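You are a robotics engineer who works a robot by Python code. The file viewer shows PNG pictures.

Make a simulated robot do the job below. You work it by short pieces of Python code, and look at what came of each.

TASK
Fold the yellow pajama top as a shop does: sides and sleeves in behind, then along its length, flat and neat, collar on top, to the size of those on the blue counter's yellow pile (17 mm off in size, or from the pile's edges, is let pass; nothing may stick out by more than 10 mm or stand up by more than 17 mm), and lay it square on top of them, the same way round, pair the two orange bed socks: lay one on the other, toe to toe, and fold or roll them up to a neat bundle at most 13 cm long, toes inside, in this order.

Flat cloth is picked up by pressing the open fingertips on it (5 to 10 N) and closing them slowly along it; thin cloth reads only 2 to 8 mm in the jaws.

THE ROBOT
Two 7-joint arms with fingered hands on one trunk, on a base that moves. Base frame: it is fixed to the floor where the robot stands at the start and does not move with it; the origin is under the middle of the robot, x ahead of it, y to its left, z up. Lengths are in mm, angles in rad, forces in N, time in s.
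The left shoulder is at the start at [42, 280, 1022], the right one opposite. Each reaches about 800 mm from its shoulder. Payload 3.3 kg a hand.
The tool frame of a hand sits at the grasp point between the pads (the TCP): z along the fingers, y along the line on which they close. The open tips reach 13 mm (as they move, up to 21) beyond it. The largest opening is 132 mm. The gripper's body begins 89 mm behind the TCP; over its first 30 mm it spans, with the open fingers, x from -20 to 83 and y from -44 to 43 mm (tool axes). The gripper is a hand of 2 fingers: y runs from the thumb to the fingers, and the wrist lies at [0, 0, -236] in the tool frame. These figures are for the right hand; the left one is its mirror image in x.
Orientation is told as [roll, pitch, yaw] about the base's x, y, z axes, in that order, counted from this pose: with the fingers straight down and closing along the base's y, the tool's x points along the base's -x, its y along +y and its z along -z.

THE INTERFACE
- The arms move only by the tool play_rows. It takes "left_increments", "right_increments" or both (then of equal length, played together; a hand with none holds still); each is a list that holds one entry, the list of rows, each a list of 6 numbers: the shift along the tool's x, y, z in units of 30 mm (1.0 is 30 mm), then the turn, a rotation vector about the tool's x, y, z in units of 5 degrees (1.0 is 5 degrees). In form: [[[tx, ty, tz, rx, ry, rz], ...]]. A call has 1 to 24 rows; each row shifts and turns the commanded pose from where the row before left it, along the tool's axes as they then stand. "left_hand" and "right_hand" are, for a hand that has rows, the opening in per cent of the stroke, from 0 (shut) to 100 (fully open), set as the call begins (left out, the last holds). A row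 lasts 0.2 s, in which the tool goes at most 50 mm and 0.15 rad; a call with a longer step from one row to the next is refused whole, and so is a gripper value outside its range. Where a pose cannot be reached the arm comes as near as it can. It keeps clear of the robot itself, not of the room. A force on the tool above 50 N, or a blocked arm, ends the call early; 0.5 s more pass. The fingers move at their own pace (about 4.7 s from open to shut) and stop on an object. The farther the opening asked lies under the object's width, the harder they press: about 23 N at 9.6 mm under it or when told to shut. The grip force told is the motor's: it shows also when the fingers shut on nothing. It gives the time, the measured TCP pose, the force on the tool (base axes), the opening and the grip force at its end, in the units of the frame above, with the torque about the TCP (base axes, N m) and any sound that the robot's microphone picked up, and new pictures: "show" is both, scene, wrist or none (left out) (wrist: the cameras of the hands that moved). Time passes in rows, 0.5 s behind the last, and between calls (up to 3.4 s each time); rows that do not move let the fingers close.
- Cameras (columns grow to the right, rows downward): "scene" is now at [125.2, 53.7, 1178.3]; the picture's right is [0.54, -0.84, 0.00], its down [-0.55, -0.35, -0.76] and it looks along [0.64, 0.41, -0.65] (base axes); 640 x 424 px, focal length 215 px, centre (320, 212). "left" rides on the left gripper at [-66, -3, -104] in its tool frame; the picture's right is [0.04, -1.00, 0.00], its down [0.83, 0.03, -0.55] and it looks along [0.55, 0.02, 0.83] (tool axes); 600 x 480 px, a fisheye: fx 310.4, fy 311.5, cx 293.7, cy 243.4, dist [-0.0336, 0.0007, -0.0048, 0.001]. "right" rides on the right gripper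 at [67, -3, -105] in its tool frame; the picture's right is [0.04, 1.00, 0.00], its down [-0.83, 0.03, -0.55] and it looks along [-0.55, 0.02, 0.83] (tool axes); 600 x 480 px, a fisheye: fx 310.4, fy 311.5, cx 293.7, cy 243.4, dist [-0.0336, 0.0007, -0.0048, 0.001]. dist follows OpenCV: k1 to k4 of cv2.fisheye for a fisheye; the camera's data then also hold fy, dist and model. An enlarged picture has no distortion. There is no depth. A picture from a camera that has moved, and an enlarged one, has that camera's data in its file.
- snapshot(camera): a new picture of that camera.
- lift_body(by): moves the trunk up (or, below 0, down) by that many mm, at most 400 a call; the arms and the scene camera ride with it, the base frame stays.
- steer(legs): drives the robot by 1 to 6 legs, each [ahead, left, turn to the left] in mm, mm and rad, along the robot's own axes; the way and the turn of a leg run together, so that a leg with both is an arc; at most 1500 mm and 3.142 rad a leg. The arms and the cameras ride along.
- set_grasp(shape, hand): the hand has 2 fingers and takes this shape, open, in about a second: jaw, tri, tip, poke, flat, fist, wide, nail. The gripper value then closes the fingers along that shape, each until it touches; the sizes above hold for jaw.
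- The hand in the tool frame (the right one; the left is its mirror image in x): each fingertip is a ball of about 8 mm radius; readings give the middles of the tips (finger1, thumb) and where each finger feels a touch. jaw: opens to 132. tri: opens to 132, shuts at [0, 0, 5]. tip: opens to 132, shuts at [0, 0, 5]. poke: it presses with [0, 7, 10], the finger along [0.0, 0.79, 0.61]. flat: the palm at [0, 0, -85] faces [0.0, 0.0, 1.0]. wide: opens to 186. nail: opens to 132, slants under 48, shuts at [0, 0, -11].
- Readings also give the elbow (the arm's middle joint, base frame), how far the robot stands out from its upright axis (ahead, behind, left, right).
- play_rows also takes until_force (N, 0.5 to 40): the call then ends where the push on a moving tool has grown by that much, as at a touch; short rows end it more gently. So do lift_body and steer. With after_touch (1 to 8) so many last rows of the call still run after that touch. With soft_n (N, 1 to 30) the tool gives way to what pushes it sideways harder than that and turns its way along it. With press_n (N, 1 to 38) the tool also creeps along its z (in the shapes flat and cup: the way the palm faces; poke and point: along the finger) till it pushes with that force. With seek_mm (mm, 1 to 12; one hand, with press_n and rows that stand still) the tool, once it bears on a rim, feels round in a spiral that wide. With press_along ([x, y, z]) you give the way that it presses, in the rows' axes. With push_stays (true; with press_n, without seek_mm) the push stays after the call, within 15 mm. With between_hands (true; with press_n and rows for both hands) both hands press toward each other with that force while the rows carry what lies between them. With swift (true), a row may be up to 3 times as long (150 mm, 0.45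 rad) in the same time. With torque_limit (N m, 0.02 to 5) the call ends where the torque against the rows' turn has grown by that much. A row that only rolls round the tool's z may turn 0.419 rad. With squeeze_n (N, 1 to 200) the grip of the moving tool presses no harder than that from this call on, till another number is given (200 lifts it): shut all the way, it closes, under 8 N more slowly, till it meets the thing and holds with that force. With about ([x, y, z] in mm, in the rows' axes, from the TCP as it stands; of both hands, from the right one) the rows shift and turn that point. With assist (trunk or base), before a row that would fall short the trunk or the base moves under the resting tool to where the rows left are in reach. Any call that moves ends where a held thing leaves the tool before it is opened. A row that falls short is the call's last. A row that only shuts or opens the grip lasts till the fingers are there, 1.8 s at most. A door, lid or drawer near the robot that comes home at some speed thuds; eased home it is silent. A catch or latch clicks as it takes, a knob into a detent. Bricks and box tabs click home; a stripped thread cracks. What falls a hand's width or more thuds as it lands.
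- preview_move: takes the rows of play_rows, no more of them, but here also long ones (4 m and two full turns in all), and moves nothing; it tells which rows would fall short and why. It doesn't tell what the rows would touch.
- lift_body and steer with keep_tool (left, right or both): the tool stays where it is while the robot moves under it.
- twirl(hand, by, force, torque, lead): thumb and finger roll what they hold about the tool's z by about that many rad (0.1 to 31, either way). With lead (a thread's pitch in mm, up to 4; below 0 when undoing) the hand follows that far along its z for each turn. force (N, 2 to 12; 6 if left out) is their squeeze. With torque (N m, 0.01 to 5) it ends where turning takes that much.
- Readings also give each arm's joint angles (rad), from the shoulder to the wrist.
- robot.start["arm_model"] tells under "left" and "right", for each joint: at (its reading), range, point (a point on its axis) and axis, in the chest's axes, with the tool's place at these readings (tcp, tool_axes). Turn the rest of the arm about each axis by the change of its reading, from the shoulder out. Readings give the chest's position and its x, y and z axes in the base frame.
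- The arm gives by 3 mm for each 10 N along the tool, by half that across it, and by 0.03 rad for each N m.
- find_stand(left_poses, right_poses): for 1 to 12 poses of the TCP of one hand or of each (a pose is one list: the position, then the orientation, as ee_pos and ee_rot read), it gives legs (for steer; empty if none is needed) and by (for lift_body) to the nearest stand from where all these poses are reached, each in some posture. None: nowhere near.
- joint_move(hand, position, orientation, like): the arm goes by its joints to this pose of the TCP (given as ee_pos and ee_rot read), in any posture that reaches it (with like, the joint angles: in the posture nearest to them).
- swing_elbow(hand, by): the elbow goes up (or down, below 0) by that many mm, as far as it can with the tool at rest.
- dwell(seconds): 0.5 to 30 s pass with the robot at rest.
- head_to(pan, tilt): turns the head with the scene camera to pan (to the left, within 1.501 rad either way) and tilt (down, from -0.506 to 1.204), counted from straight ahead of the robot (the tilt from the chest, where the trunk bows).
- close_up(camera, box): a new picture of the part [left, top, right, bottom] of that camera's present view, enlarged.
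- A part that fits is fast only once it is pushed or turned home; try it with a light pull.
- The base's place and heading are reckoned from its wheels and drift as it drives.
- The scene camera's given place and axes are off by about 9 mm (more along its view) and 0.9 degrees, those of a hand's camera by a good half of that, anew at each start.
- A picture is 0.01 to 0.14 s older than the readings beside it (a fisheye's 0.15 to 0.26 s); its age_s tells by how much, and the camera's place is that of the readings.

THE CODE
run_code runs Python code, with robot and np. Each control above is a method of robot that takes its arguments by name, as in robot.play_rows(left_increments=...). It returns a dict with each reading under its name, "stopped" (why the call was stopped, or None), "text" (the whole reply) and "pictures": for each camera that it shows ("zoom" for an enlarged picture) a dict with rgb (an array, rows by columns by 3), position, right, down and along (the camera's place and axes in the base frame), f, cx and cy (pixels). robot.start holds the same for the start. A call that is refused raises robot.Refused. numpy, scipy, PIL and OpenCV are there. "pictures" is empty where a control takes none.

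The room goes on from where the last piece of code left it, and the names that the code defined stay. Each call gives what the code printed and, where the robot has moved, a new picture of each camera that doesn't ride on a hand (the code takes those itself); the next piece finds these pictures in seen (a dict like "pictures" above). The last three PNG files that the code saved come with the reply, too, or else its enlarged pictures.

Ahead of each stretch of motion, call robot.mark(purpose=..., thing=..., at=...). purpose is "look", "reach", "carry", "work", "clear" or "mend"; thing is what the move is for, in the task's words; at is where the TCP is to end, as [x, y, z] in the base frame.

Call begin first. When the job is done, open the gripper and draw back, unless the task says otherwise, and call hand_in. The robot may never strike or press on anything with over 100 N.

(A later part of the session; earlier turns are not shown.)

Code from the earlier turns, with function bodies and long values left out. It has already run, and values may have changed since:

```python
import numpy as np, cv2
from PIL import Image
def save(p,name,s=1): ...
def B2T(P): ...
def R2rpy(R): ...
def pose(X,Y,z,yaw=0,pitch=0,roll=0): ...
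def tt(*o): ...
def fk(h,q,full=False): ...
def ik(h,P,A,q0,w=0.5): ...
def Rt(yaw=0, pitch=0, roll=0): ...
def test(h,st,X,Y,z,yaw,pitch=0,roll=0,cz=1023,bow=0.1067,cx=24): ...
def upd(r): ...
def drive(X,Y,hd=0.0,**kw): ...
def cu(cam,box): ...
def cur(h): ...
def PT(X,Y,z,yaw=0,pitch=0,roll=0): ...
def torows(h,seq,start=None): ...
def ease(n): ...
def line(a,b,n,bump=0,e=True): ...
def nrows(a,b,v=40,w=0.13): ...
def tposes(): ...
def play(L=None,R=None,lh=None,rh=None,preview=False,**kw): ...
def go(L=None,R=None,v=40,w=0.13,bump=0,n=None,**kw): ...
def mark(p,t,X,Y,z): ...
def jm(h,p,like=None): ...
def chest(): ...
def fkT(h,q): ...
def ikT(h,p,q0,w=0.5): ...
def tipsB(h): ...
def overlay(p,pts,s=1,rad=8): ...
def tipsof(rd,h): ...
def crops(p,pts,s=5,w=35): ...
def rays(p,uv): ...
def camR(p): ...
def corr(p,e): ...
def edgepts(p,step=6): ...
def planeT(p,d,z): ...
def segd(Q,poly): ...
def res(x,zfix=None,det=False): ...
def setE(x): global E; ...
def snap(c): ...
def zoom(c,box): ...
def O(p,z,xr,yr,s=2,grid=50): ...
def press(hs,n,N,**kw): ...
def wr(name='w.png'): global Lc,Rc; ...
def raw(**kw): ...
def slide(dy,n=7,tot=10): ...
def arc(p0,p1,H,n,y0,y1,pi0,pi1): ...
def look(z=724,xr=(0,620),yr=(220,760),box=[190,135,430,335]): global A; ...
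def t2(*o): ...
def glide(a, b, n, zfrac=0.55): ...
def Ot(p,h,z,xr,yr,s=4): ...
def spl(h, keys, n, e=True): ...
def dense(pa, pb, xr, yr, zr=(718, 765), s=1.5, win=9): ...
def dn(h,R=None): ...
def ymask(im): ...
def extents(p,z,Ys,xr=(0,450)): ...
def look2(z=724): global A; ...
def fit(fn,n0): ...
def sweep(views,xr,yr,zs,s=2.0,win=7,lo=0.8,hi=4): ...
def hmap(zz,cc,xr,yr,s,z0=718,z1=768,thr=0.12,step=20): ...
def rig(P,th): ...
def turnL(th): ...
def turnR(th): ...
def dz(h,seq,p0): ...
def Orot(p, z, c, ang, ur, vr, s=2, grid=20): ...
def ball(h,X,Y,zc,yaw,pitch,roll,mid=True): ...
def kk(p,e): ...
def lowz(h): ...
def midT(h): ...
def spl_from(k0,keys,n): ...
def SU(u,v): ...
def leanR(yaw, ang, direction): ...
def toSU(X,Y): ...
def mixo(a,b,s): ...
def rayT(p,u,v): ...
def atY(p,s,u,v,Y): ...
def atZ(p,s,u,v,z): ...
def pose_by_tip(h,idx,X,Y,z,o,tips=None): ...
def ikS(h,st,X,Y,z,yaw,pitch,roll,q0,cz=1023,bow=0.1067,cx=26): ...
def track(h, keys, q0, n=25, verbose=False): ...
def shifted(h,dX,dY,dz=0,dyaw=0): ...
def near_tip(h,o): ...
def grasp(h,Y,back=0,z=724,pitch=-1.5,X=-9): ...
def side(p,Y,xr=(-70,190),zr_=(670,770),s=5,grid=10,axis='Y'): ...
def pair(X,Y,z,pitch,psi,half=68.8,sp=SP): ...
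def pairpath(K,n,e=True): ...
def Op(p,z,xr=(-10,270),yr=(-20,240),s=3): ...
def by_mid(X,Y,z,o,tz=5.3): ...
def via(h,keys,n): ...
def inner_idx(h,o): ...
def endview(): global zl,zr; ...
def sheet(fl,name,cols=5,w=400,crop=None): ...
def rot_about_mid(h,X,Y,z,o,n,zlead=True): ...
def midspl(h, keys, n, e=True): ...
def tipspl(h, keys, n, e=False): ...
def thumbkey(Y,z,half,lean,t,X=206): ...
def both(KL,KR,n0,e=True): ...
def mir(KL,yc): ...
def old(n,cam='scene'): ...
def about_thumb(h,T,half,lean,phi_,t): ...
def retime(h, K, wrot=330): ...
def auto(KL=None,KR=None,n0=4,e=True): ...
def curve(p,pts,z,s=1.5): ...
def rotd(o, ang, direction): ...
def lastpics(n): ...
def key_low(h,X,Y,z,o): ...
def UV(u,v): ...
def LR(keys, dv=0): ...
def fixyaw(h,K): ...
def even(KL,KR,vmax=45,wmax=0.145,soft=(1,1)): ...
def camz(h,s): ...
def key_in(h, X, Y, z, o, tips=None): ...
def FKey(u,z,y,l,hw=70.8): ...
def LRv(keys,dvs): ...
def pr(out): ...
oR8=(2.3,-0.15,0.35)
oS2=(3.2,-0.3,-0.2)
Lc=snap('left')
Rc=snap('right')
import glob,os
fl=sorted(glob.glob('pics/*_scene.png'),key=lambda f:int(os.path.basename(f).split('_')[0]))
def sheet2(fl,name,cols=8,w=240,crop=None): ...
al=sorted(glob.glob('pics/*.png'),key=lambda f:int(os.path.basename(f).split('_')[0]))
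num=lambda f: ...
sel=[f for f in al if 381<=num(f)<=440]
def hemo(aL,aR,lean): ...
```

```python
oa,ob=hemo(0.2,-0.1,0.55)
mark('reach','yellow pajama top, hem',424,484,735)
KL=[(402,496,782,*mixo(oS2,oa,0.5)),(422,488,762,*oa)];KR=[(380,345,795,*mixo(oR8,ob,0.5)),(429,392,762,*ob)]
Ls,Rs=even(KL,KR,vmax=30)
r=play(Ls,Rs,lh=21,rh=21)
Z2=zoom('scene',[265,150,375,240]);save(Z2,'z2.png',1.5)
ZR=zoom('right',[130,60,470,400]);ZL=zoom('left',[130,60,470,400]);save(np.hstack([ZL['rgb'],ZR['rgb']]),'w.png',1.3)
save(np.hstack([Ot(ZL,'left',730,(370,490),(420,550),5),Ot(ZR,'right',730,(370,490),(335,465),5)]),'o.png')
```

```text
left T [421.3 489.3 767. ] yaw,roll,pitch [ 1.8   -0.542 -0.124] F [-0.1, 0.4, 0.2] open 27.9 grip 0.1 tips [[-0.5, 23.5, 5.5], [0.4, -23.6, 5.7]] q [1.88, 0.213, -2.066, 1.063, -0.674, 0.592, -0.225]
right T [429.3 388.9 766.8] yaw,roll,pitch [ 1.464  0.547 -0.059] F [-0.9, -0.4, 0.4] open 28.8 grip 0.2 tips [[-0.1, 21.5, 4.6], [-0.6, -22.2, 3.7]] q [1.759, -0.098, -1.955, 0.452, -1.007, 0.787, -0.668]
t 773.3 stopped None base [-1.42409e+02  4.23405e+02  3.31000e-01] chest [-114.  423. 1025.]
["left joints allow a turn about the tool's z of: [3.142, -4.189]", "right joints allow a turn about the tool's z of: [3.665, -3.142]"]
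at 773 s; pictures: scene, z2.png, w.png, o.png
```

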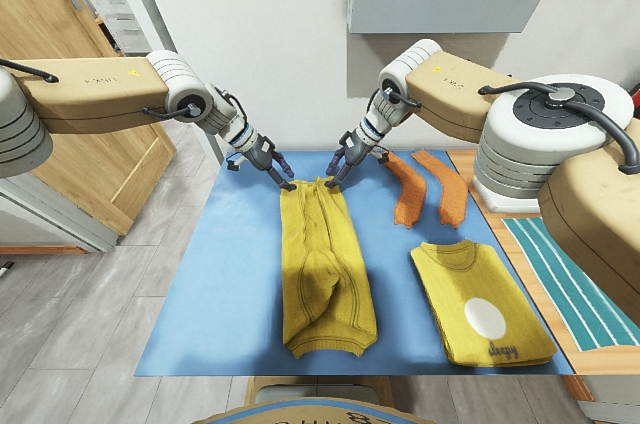

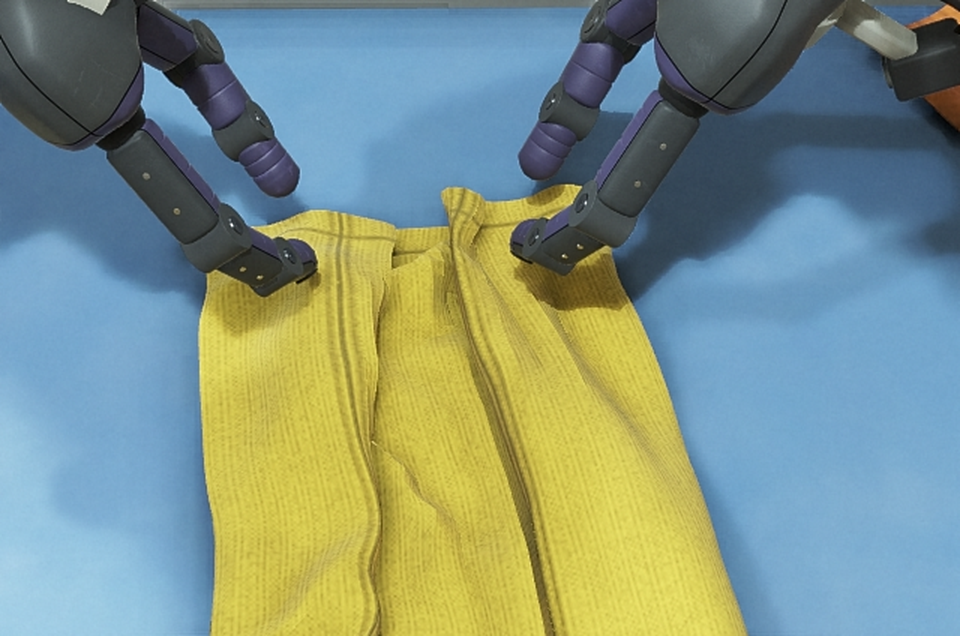

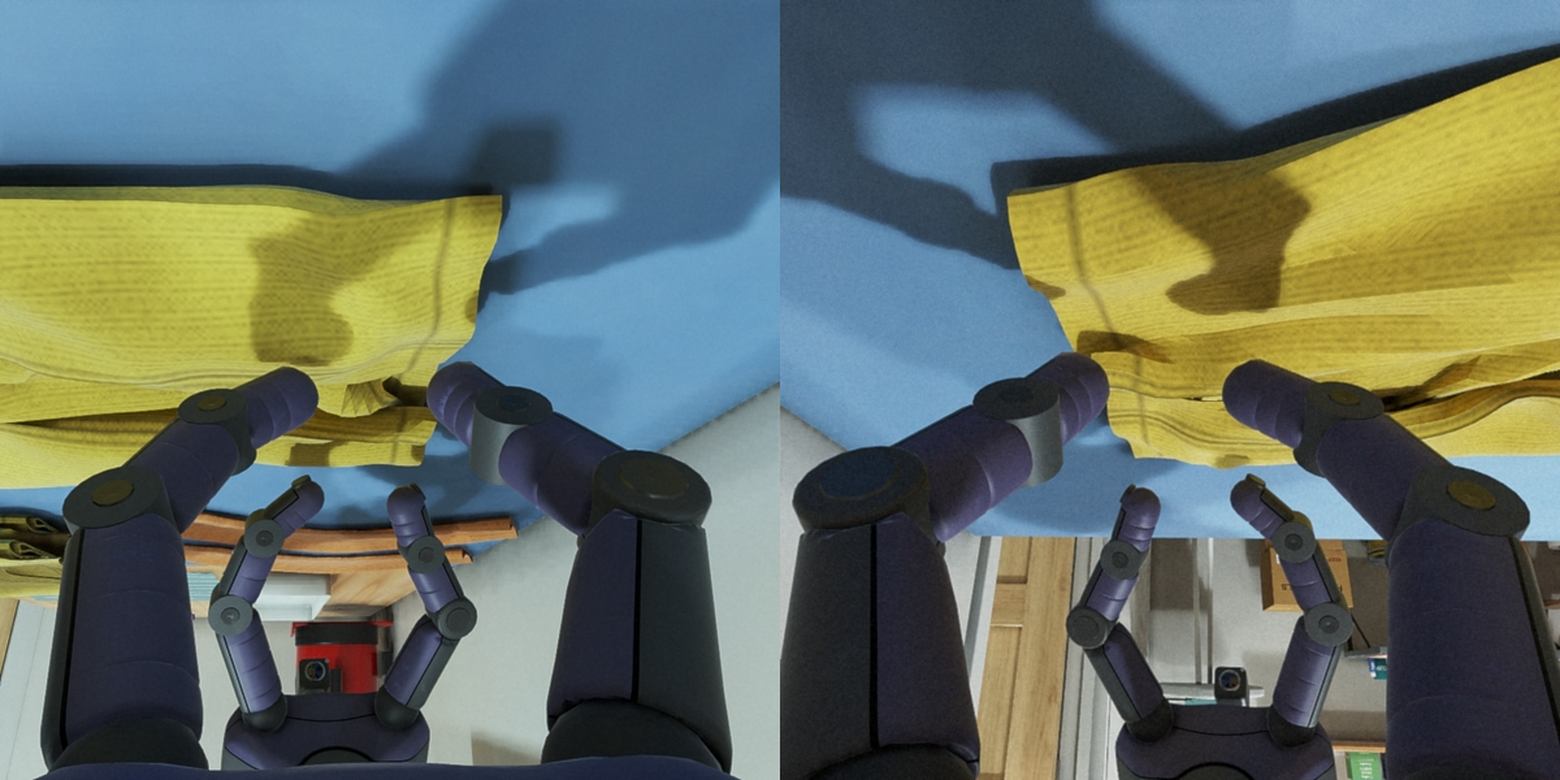

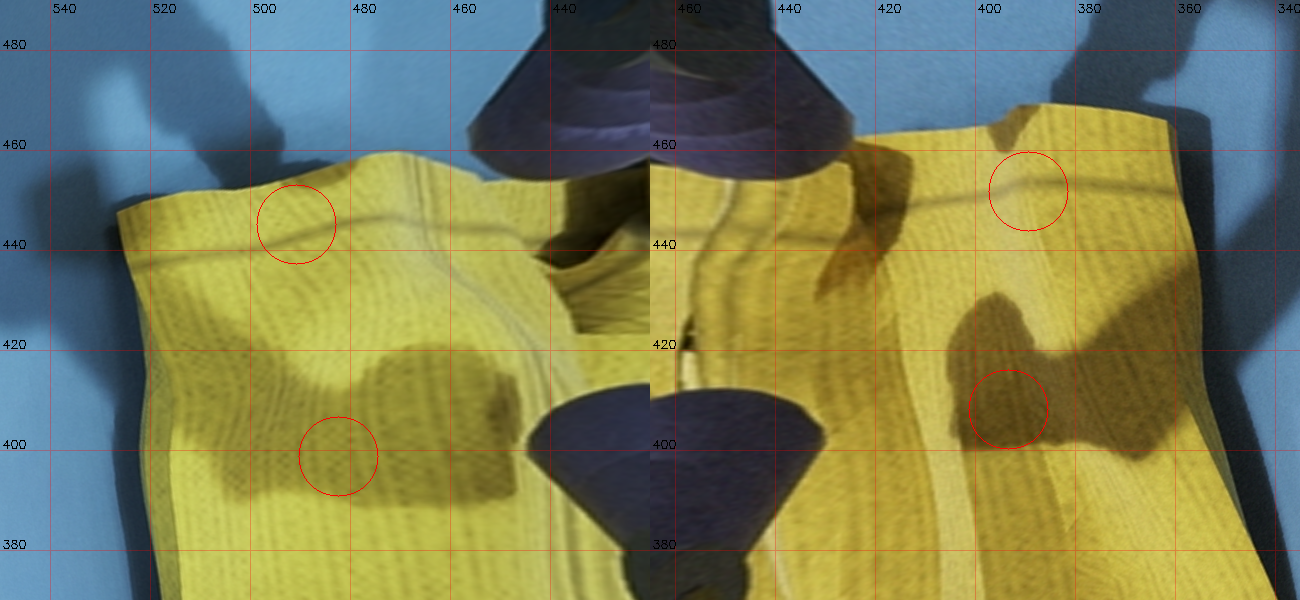

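```python
Ls=[by_mid(420,486,z,oa) for z in(754,742,735)];Rs=[by_mid(430,395,z,ob) for z in(754,742,735)]
r=play(Ls,Rs)
r=press(['left','right'],4,6)
for h in('left','right'):print([B2T(t).round(1) for t in tipsB(h)])
Z2=zoom('scene',[265,150,375,240]);save(Z2,'z2.png',1.5)
ZR=zoom('right',[170,130,430,390]);ZL=zoom('left',[170,130,430,390]);save(np.hstack([ZL['rgb'],ZR['rgb']]),'w.png',1.3)
```

```text
left T [418.8 489.1 739.6] yaw,roll,pitch [ 1.798 -0.535 -0.113] F [0.0, 0.1, 0.6] open 27.9 grip 0.1 tips [[-0.5, 23.5, 5.5], [0.4, -23.6, 5.7]] q [1.824, 0.197, -2.079, 1.038, -0.653, 0.569, -0.241]
right T [429.  392.8 739. ] yaw,roll,pitch [ 1.452  0.543 -0.059] F [-1.0, -0.8, 1.0] open 28.8 grip 0.0 tips [[-0.1, 21.5, 4.6], [-0.6, -22.2, 3.7]] q [1.702, -0.117, -1.986, 0.424, -0.946, 0.78, -0.639]
t 774.3 stopped None base [-1.42409e+02  4.23405e+02  3.31000e-01] chest [-114.  423. 1025.]
["left joints allow a turn about the tool's z of: [3.142, -4.189]", "right joints allow a turn about the tool's z of: [3.665, -3.142]"]
left T [419.5 486.9 736.7] yaw,roll,pitch [ 1.798 -0.535 -0.113] F [-0.3, 1.2, 3.4] open 28.2 grip 0.0 tips [[-0.4, 21.1, 4.7], [0.1, -22.1, 4.9]] q [1.815, 0.185, -2.082, 1.018, -0.648, 0.574, -0.243]
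right T [428.7 394.3 736.5] yaw,roll,pitch [ 1.452  0.543 -0.059] F [-0.8, -1.9, 4.8] open 26.4 grip 0.0 tips [[0.4, 21.3, 4.6], [0.0, -22.0, 5.1]] q [1.695, -0.124, -2.002, 0.415, -0.93, 0.791, -0.627]
t 775.6 stopped None base [-1.42409e+02  4.23405e+02  3.31000e-01] chest [-114.  423. 1025.]
["left joints allow a turn about the tool's z of: [3.142, -4.189]", "right joints allow a turn about the tool's z of: [3.665, -3.142]"]
[array([399.2, 480.7, 732.6]), array([441.7, 488.6, 732.5])]
[array([407.7, 398.5, 732.4]), array([450.8, 394.7, 732.1])]
at 776 s; pictures: scene, z2.png, w.png
```

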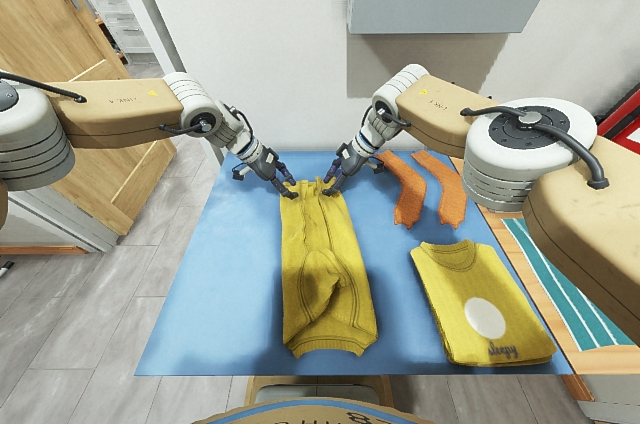

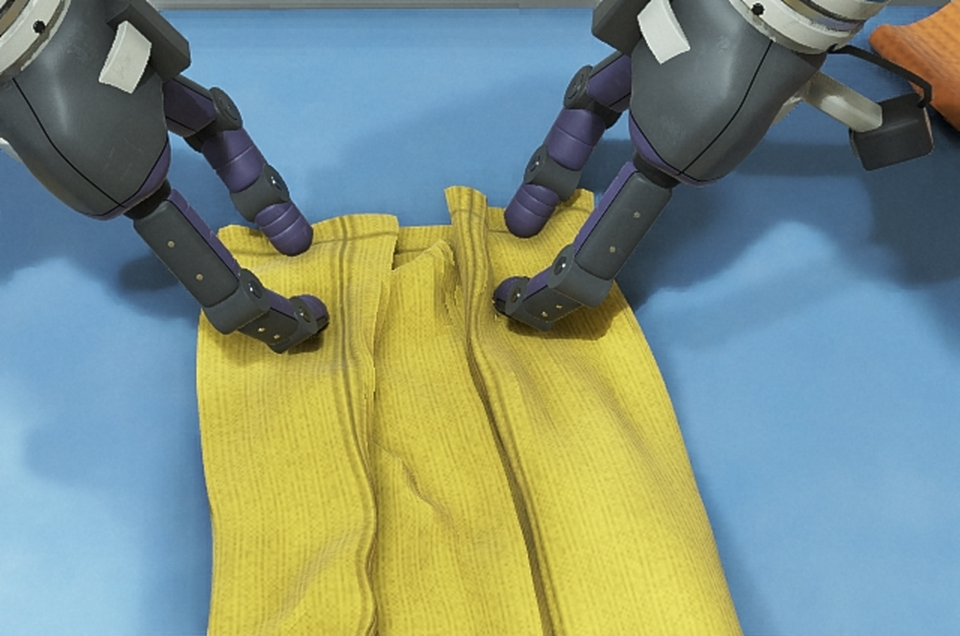

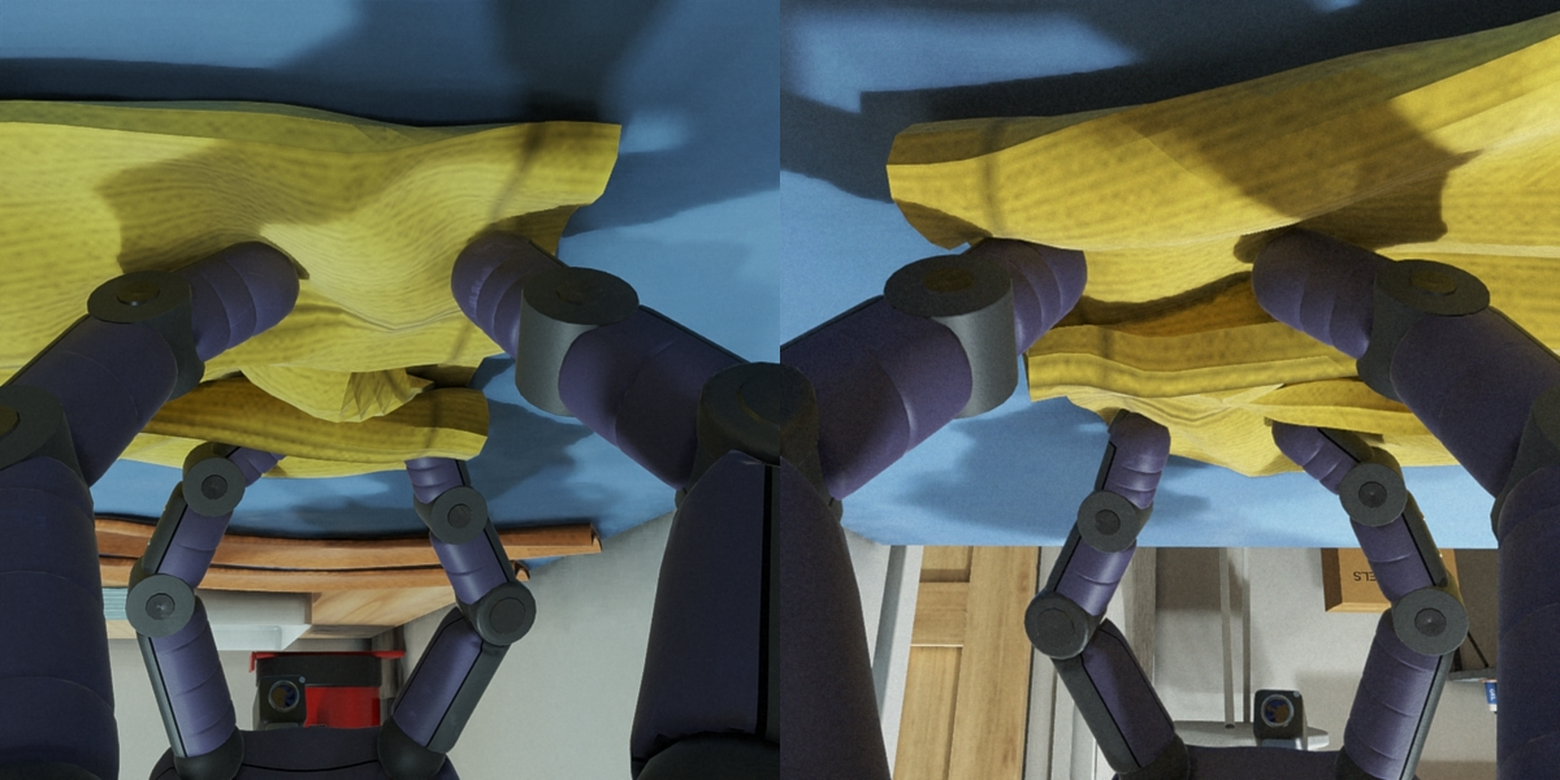

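```python
r=raw(left_increments=slide(13,5,9),right_increments=slide(13,5,9),left_hand=0,right_hand=0,press_n=6.5)
for h in('left','right'):print([B2T(t).round(1) for t in tipsB(h)])
Z2=zoom('scene',[265,150,375,240]);save(Z2,'z2.png',1.5)
ZR=zoom('right',[170,130,430,390]);ZL=zoom('left',[170,130,430,390]);save(np.hstack([ZL['rgb'],ZR['rgb']]),'w.png',1.3)
```

```text
left T [407.3 482.7 735.8] yaw,roll,pitch [ 1.797 -0.537 -0.116] F [0.7, -0.1, 5.3] open 4.5 grip 22.8 tips [[-0.5, 6.7, 4.1], [-0.3, -11.6, 4.1]] q [1.82, 0.22, -2.054, 1.115, -0.653, 0.508, -0.22]
right T [416.1 396.6 736.4] yaw,roll,pitch [ 1.452  0.545 -0.062] F [0.3, -1.0, 6.2] open 0.0 grip 23.2 tips [[0.0, 9.0, 4.8], [0.3, -8.8, 6.1]] q [1.681, -0.033, -1.77, 0.576, -1.047, 0.56, -0.702]
t 777.6 stopped None base [-1.42409e+02  4.23405e+02  3.31000e-01] chest [-114.  423. 1025.]
[]
[array([401.1, 479.7, 732.1]), array([419. , 483.1, 732.1])]
[array([407.4, 400. , 732.3]), array([425.2, 398.6, 731. ])]
at 778 s; pictures: scene, z2.png, w.png
```

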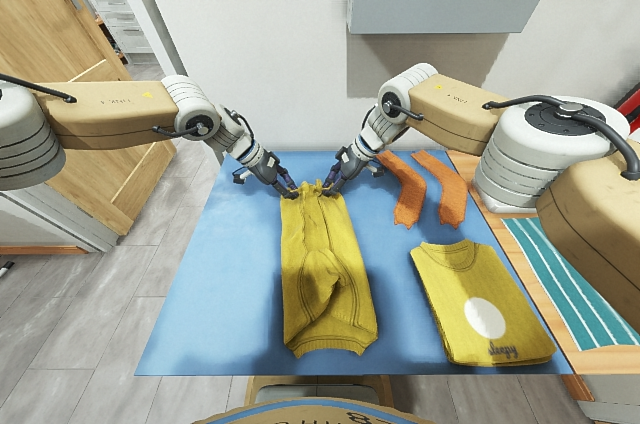

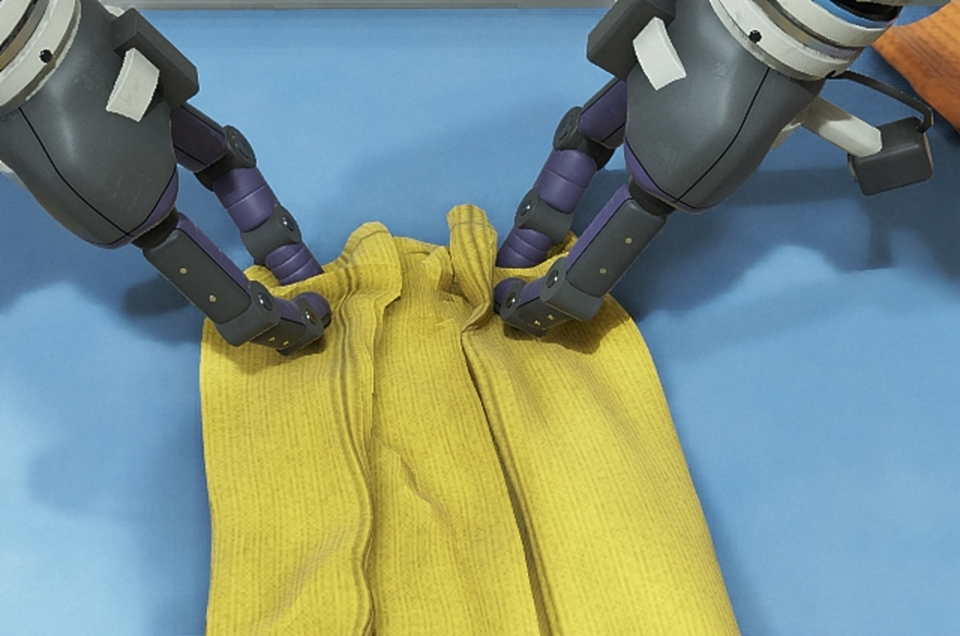

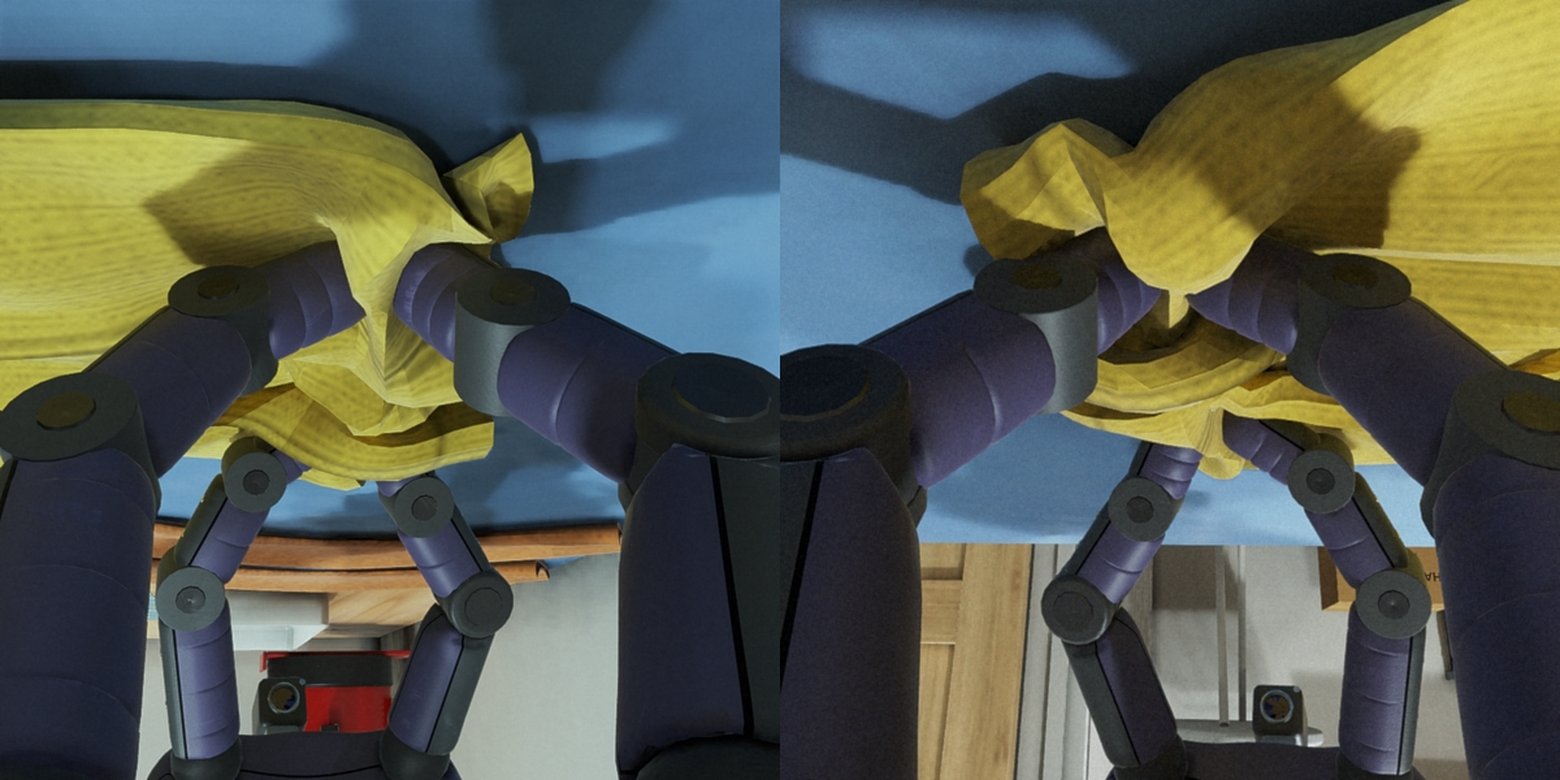

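```python
mark('work','yellow pajama top, cross fold',92,440,755)
oa1=(1.75,-0.2,-0.5);ob1=(1.52,-0.17,0.5)
KL=[(408,481,746,*oa),(402,481,765,*mixo(oa,oa1,0.5)),(390,479,785,*oa1)]
KR=[(414,399,746,*ob),(408,398,765,*mixo(ob,ob1,0.5)),(396,395,785,*ob1)]
Ls,Rs=even(KL,KR,vmax=13)
r=play(Ls,Rs)
Z2=zoom('scene',[265,140,375,260]);save(Z2,'z2.png',1.5)
ZR=zoom('right',[100,10,500,410]);ZL=zoom('left',[100,10,500,410]);save(np.hstack([ZL['rgb'],ZR['rgb']]),'w.png',1.3)
```

```text
left T [388.4 482.2 787.5] yaw,roll,pitch [ 1.758 -0.5   -0.198] F [0.1, 0.4, 0.2] open 4.2 grip 22.8 tips [[-0.5, 6.7, 4.1], [-0.3, -11.6, 4.1]] q [1.962, 0.312, -1.993, 1.4, -0.721, 0.347, -0.164]
right T [393.6 392.4 786.6] yaw,roll,pitch [ 1.514  0.499 -0.169] F [-0.8, -0.3, -0.2] open 0.0 grip 22.5 tips [[0.0, 9.0, 4.8], [0.3, -8.8, 6.1]] q [1.733, 0.197, -1.532, 1.126, -1.136, 0.195, -0.576]
t 779.7 stopped None base [-1.42409e+02  4.23405e+02  3.31000e-01] chest [-114.  423. 1025.]
["left joints allow a turn about the tool's z of: [3.142, -3.665]", "right joints allow a turn about the tool's z of: [3.84, -3.142]"]
at 780 s; pictures: scene, z2.png, w.png
```

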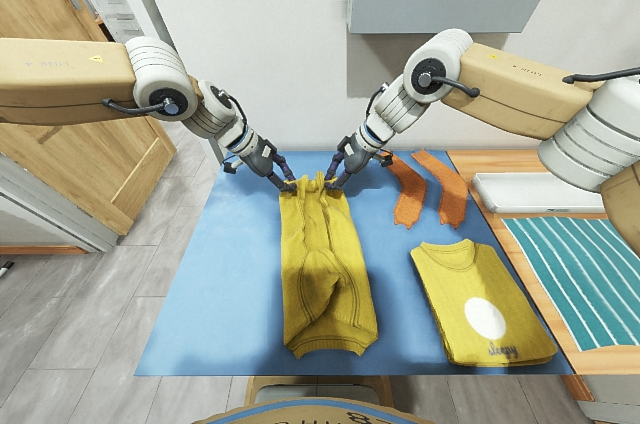

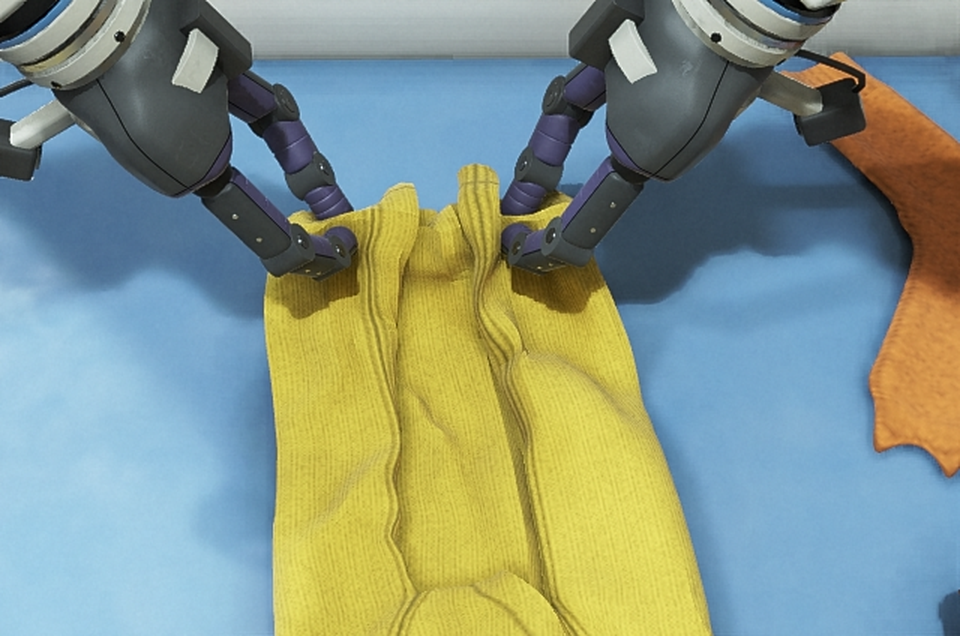

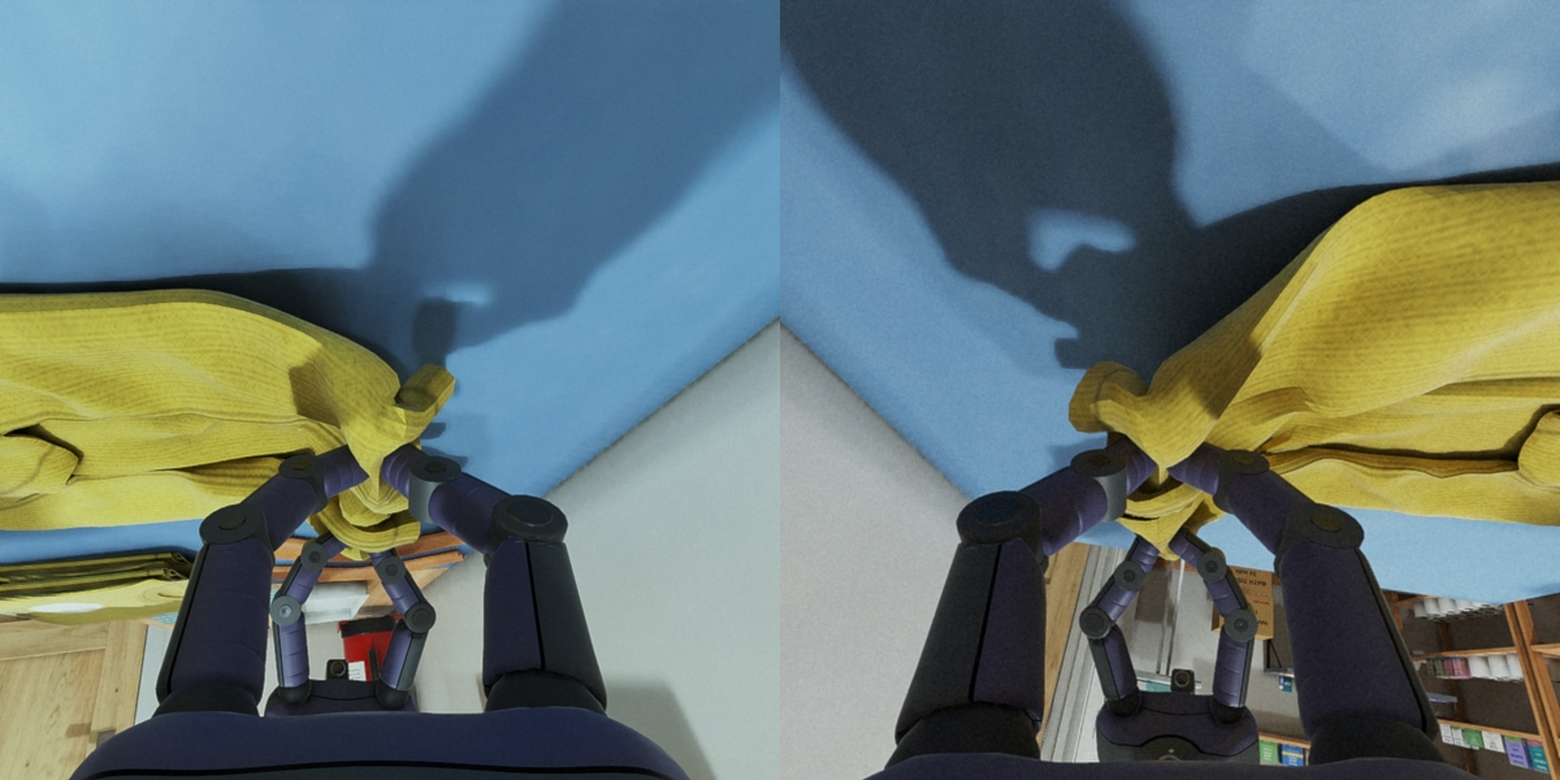

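```python
oa2=(1.68,-0.35,-0.42);ob2=(1.62,-0.33,0.42)
KL=[(368,475,808,*mixo(oa1,oa2,0.5)),(333,468,824,*oa2)]
KR=[(374,389,808,*mixo(ob1,ob2,0.5)),(341,381,824,*ob2)]
Ls,Rs=even(KL,KR,vmax=18)
r=play(Ls,Rs)
Z2=zoom('scene',[235,130,405,390]);save(Z2,'z2.png',1.5)
wr()
```

```text
left T [331.2 470.  828.3] yaw,roll,pitch [ 1.678 -0.417 -0.355] F [-0.1, 0.4, -0.1] open 4.5 grip 22.7 tips [[-0.5, 6.7, 4.1], [-0.3, -11.6, 4.1]] q [2.135, 0.347, -1.948, 1.843, -0.803, 0.038, 0.024]
right T [340.9 379.4 829.1] yaw,roll,pitch [ 1.623  0.422 -0.33 ] F [-0.8, -0.8, 0.1] open 0.0 grip 23.1 tips [[0.0, 9.0, 4.8], [0.3, -8.8, 6.1]] q [1.805, 0.349, -1.456, 1.686, -1.227, -0.07, -0.349]
t 783.0 stopped None base [-1.42409e+02  4.23405e+02  3.31000e-01] chest [-115.  423. 1026.]
["left joints allow a turn about the tool's z of: [3.142, -3.142]", "right joints allow a turn about the tool's z of: [3.316, -2.793]"]
at 783 s; pictures: scene, z2.png, w.png
```

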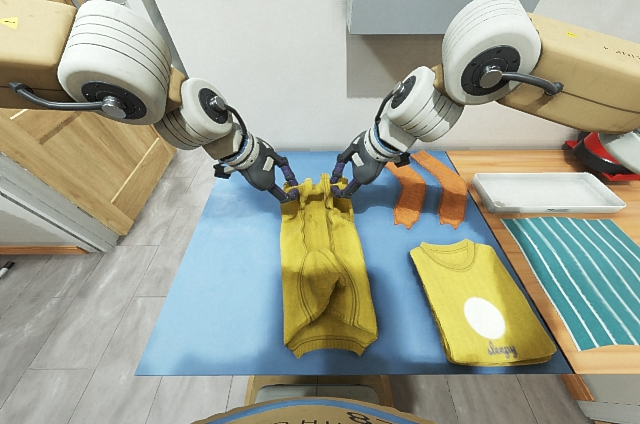

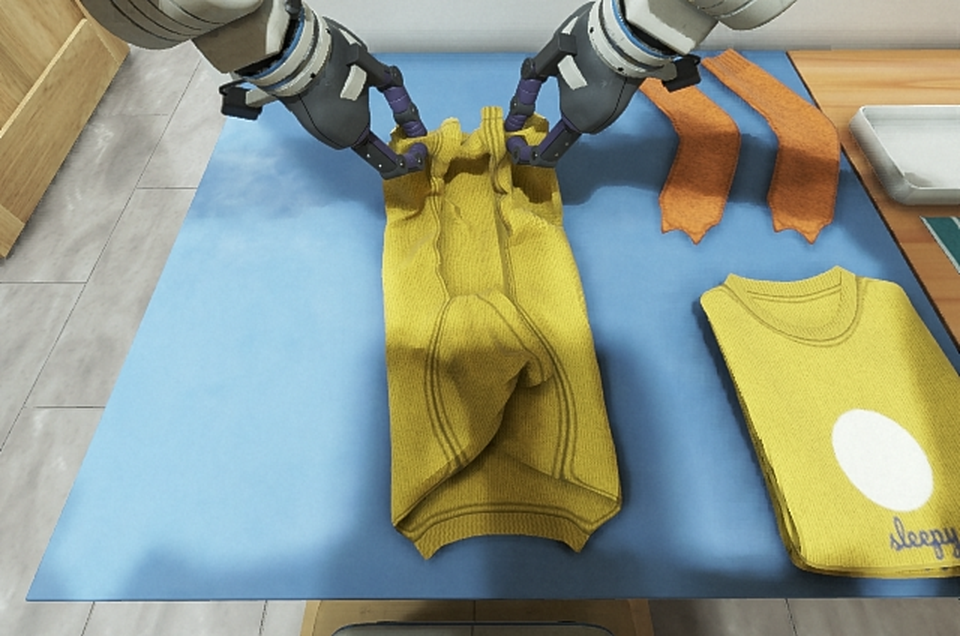

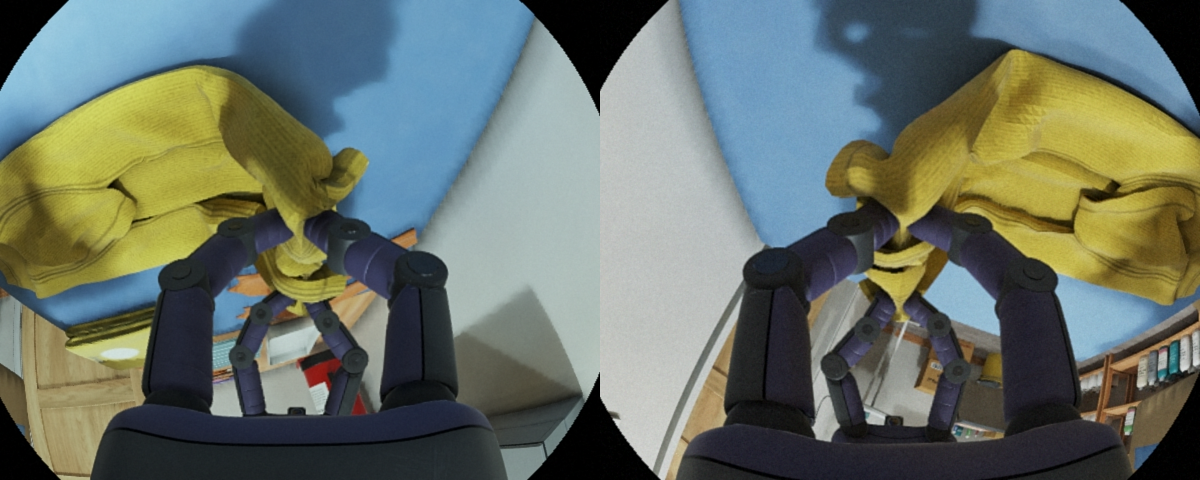

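```python
r=drive(-312,404);tposes()
Z2=zoom('scene',[250,150,390,290]);save(Z2,'z2.png',1.5)
wr()
```

```text
left T [160.1 453.4 828.4] yaw,roll,pitch [ 1.683 -0.416 -0.357] F [0.0, 0.3, -0.3] open 4.5 grip 22.9 tips [[-0.5, 6.7, 4.1], [-0.3, -11.6, 4.1]] q [2.135, 0.347, -1.948, 1.843, -0.803, 0.038, 0.024]
right T [170.6 363.2 829.2] yaw,roll,pitch [ 1.632  0.425 -0.328] F [-1.2, -0.5, 0.6] open 0.0 grip 22.6 tips [[0.0, 9.0, 4.8], [0.3, -8.8, 6.1]] q [1.805, 0.349, -1.456, 1.686, -1.227, -0.072, -0.347]
t 784.9 stopped None base [-3.12909e+02  4.04625e+02  3.37000e-01] chest [-285.  403. 1026.]
at 785 s; pictures: scene, z2.png, w.png
```

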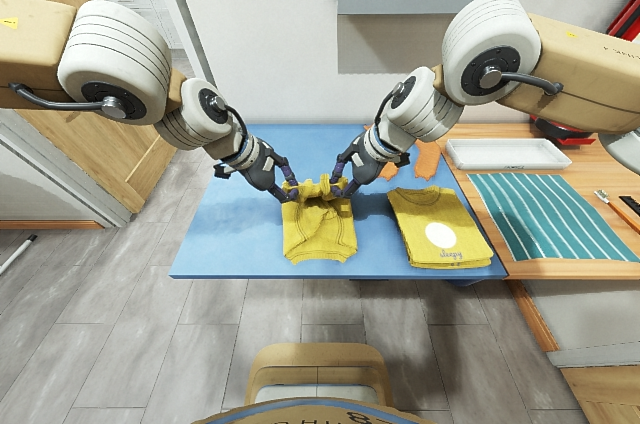

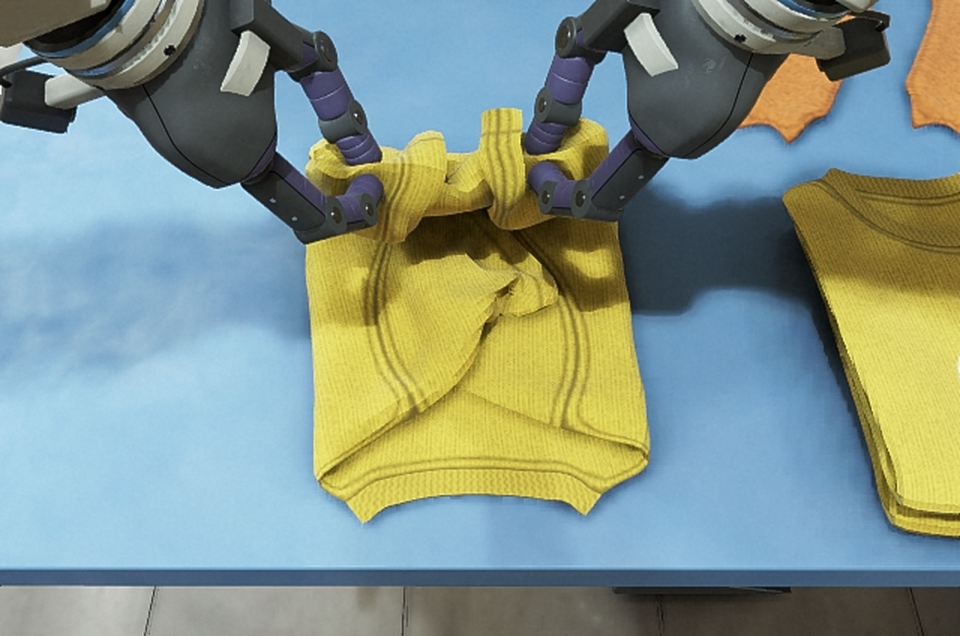

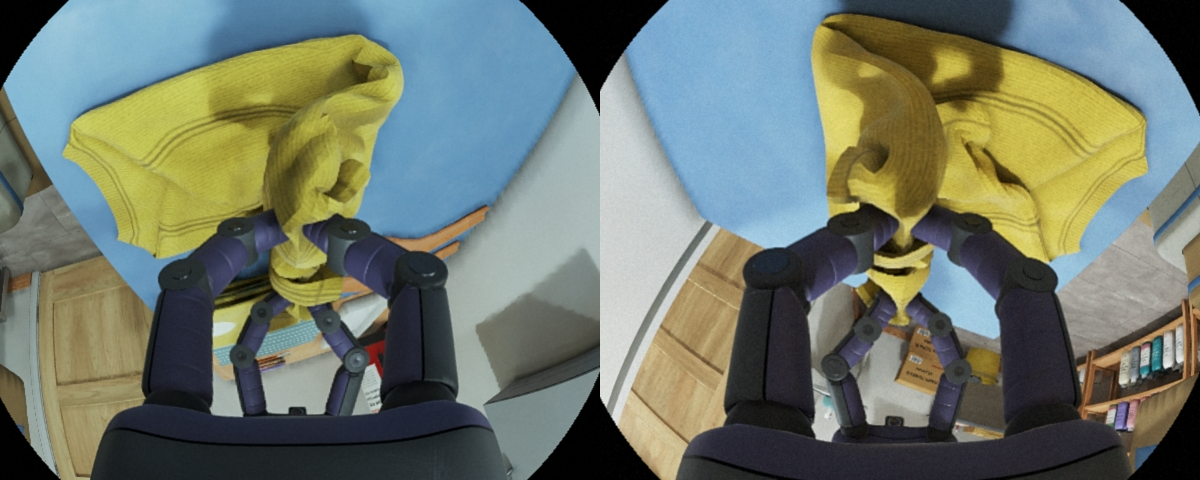

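```python
a=O(Z2,727,(0,300),(280,540),2,20);b=O(Lc,724,(0,300),(280,540),2,20);c=O(Rc,724,(0,300),(280,540),2,20)
save(np.hstack([a,b,c]),'o.png',1.2)
```

```text
at 785 s; pictures: o.png
```

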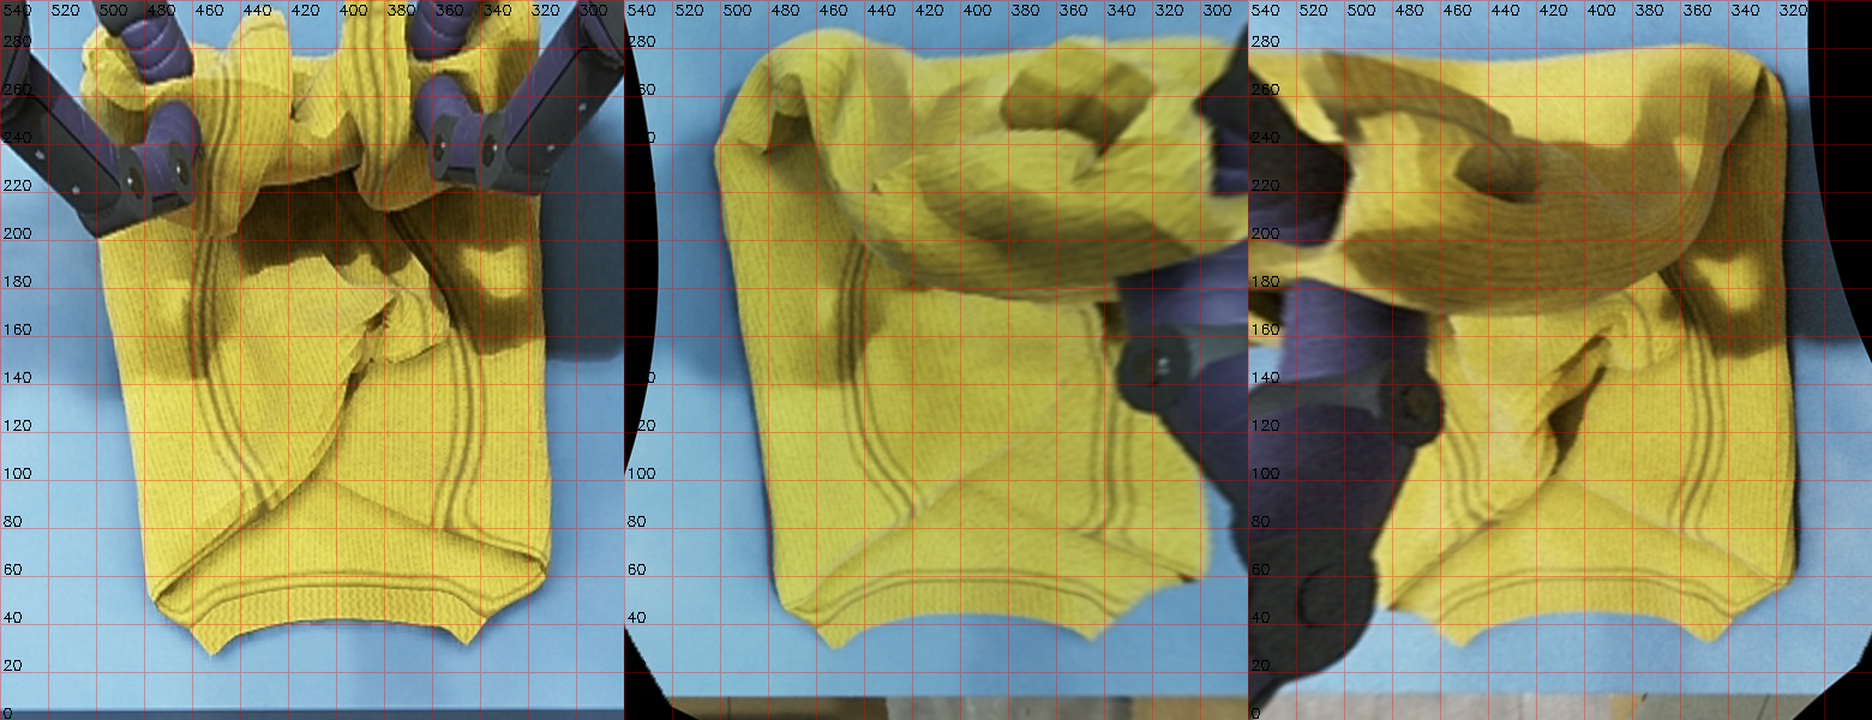

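```python
oa3=(1.66,-0.7,-0.32);ob3=(1.64,-0.7,0.32)
KL=[(128,447,814,*mixo(oa2,oa3,0.4)),(101,444,790,*mixo(oa2,oa3,0.8)),(88,442,766,*oa3)]
KR=[(136,358,814,*mixo(ob2,ob3,0.4)),(109,355,790,*mixo(ob2,ob3,0.8)),(96,353,766,*ob3)]
Ls,Rs=even(KL,KR,vmax=14)
print(camz('left',Ls),camz('right',Rs))
r=play(Ls,Rs,preview=True)
if 'every row is in reach' in r['text']:
    r=play(Ls,Rs)
    Z2=zoom('scene',[260,175,380,290]);save(Z2,'z2.png',1.5)
    wr()
    save(O(Z2,733,(0,300),(280,540),3,20),'o.png')
```

```text
819.3470051807903 828.4870759077183
every row is in reach
left fingertips at the last pose, as now bent (base frame): [[347.0, 473.0, 762.0], [360.0, 479.0, 773.0]]
right fingertips at the last pose, as now bent (base frame): [[383.0, 390.0, 760.0], [396.0, 396.0, 772.0]]
left T [ 85.9 443.1 769.7] yaw,roll,pitch [ 1.658 -0.322 -0.699] F [0.0, 0.3, -0.4] open 4.5 grip 23.4 tips [[-0.5, 6.7, 4.1], [-0.3, -11.6, 4.1]] q [2.098, -0.014, -2.072, 2.299, -1.066, -0.738, 0.656]
right T [ 93.2 351.4 769.7] yaw,roll,pitch [ 1.642  0.319 -0.698] F [-0.8, -0.9, 0.5] open 0.3 grip 23.0 tips [[0.0, 9.0, 4.8], [0.3, -8.8, 6.1]] q [1.944, 0.122, -1.923, 2.304, -1.243, -0.759, 0.41]
t 787.0 stopped None base [-3.12687e+02  4.04654e+02  3.37000e-01] chest [-285.  403. 1026.]
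["left joints allow a turn about the tool's z of: [3.665, -2.269]", "right joints allow a turn about the tool's z of: [2.618, -3.316]"]
at 787 s; pictures: scene, z2.png, w.png, o.png
```

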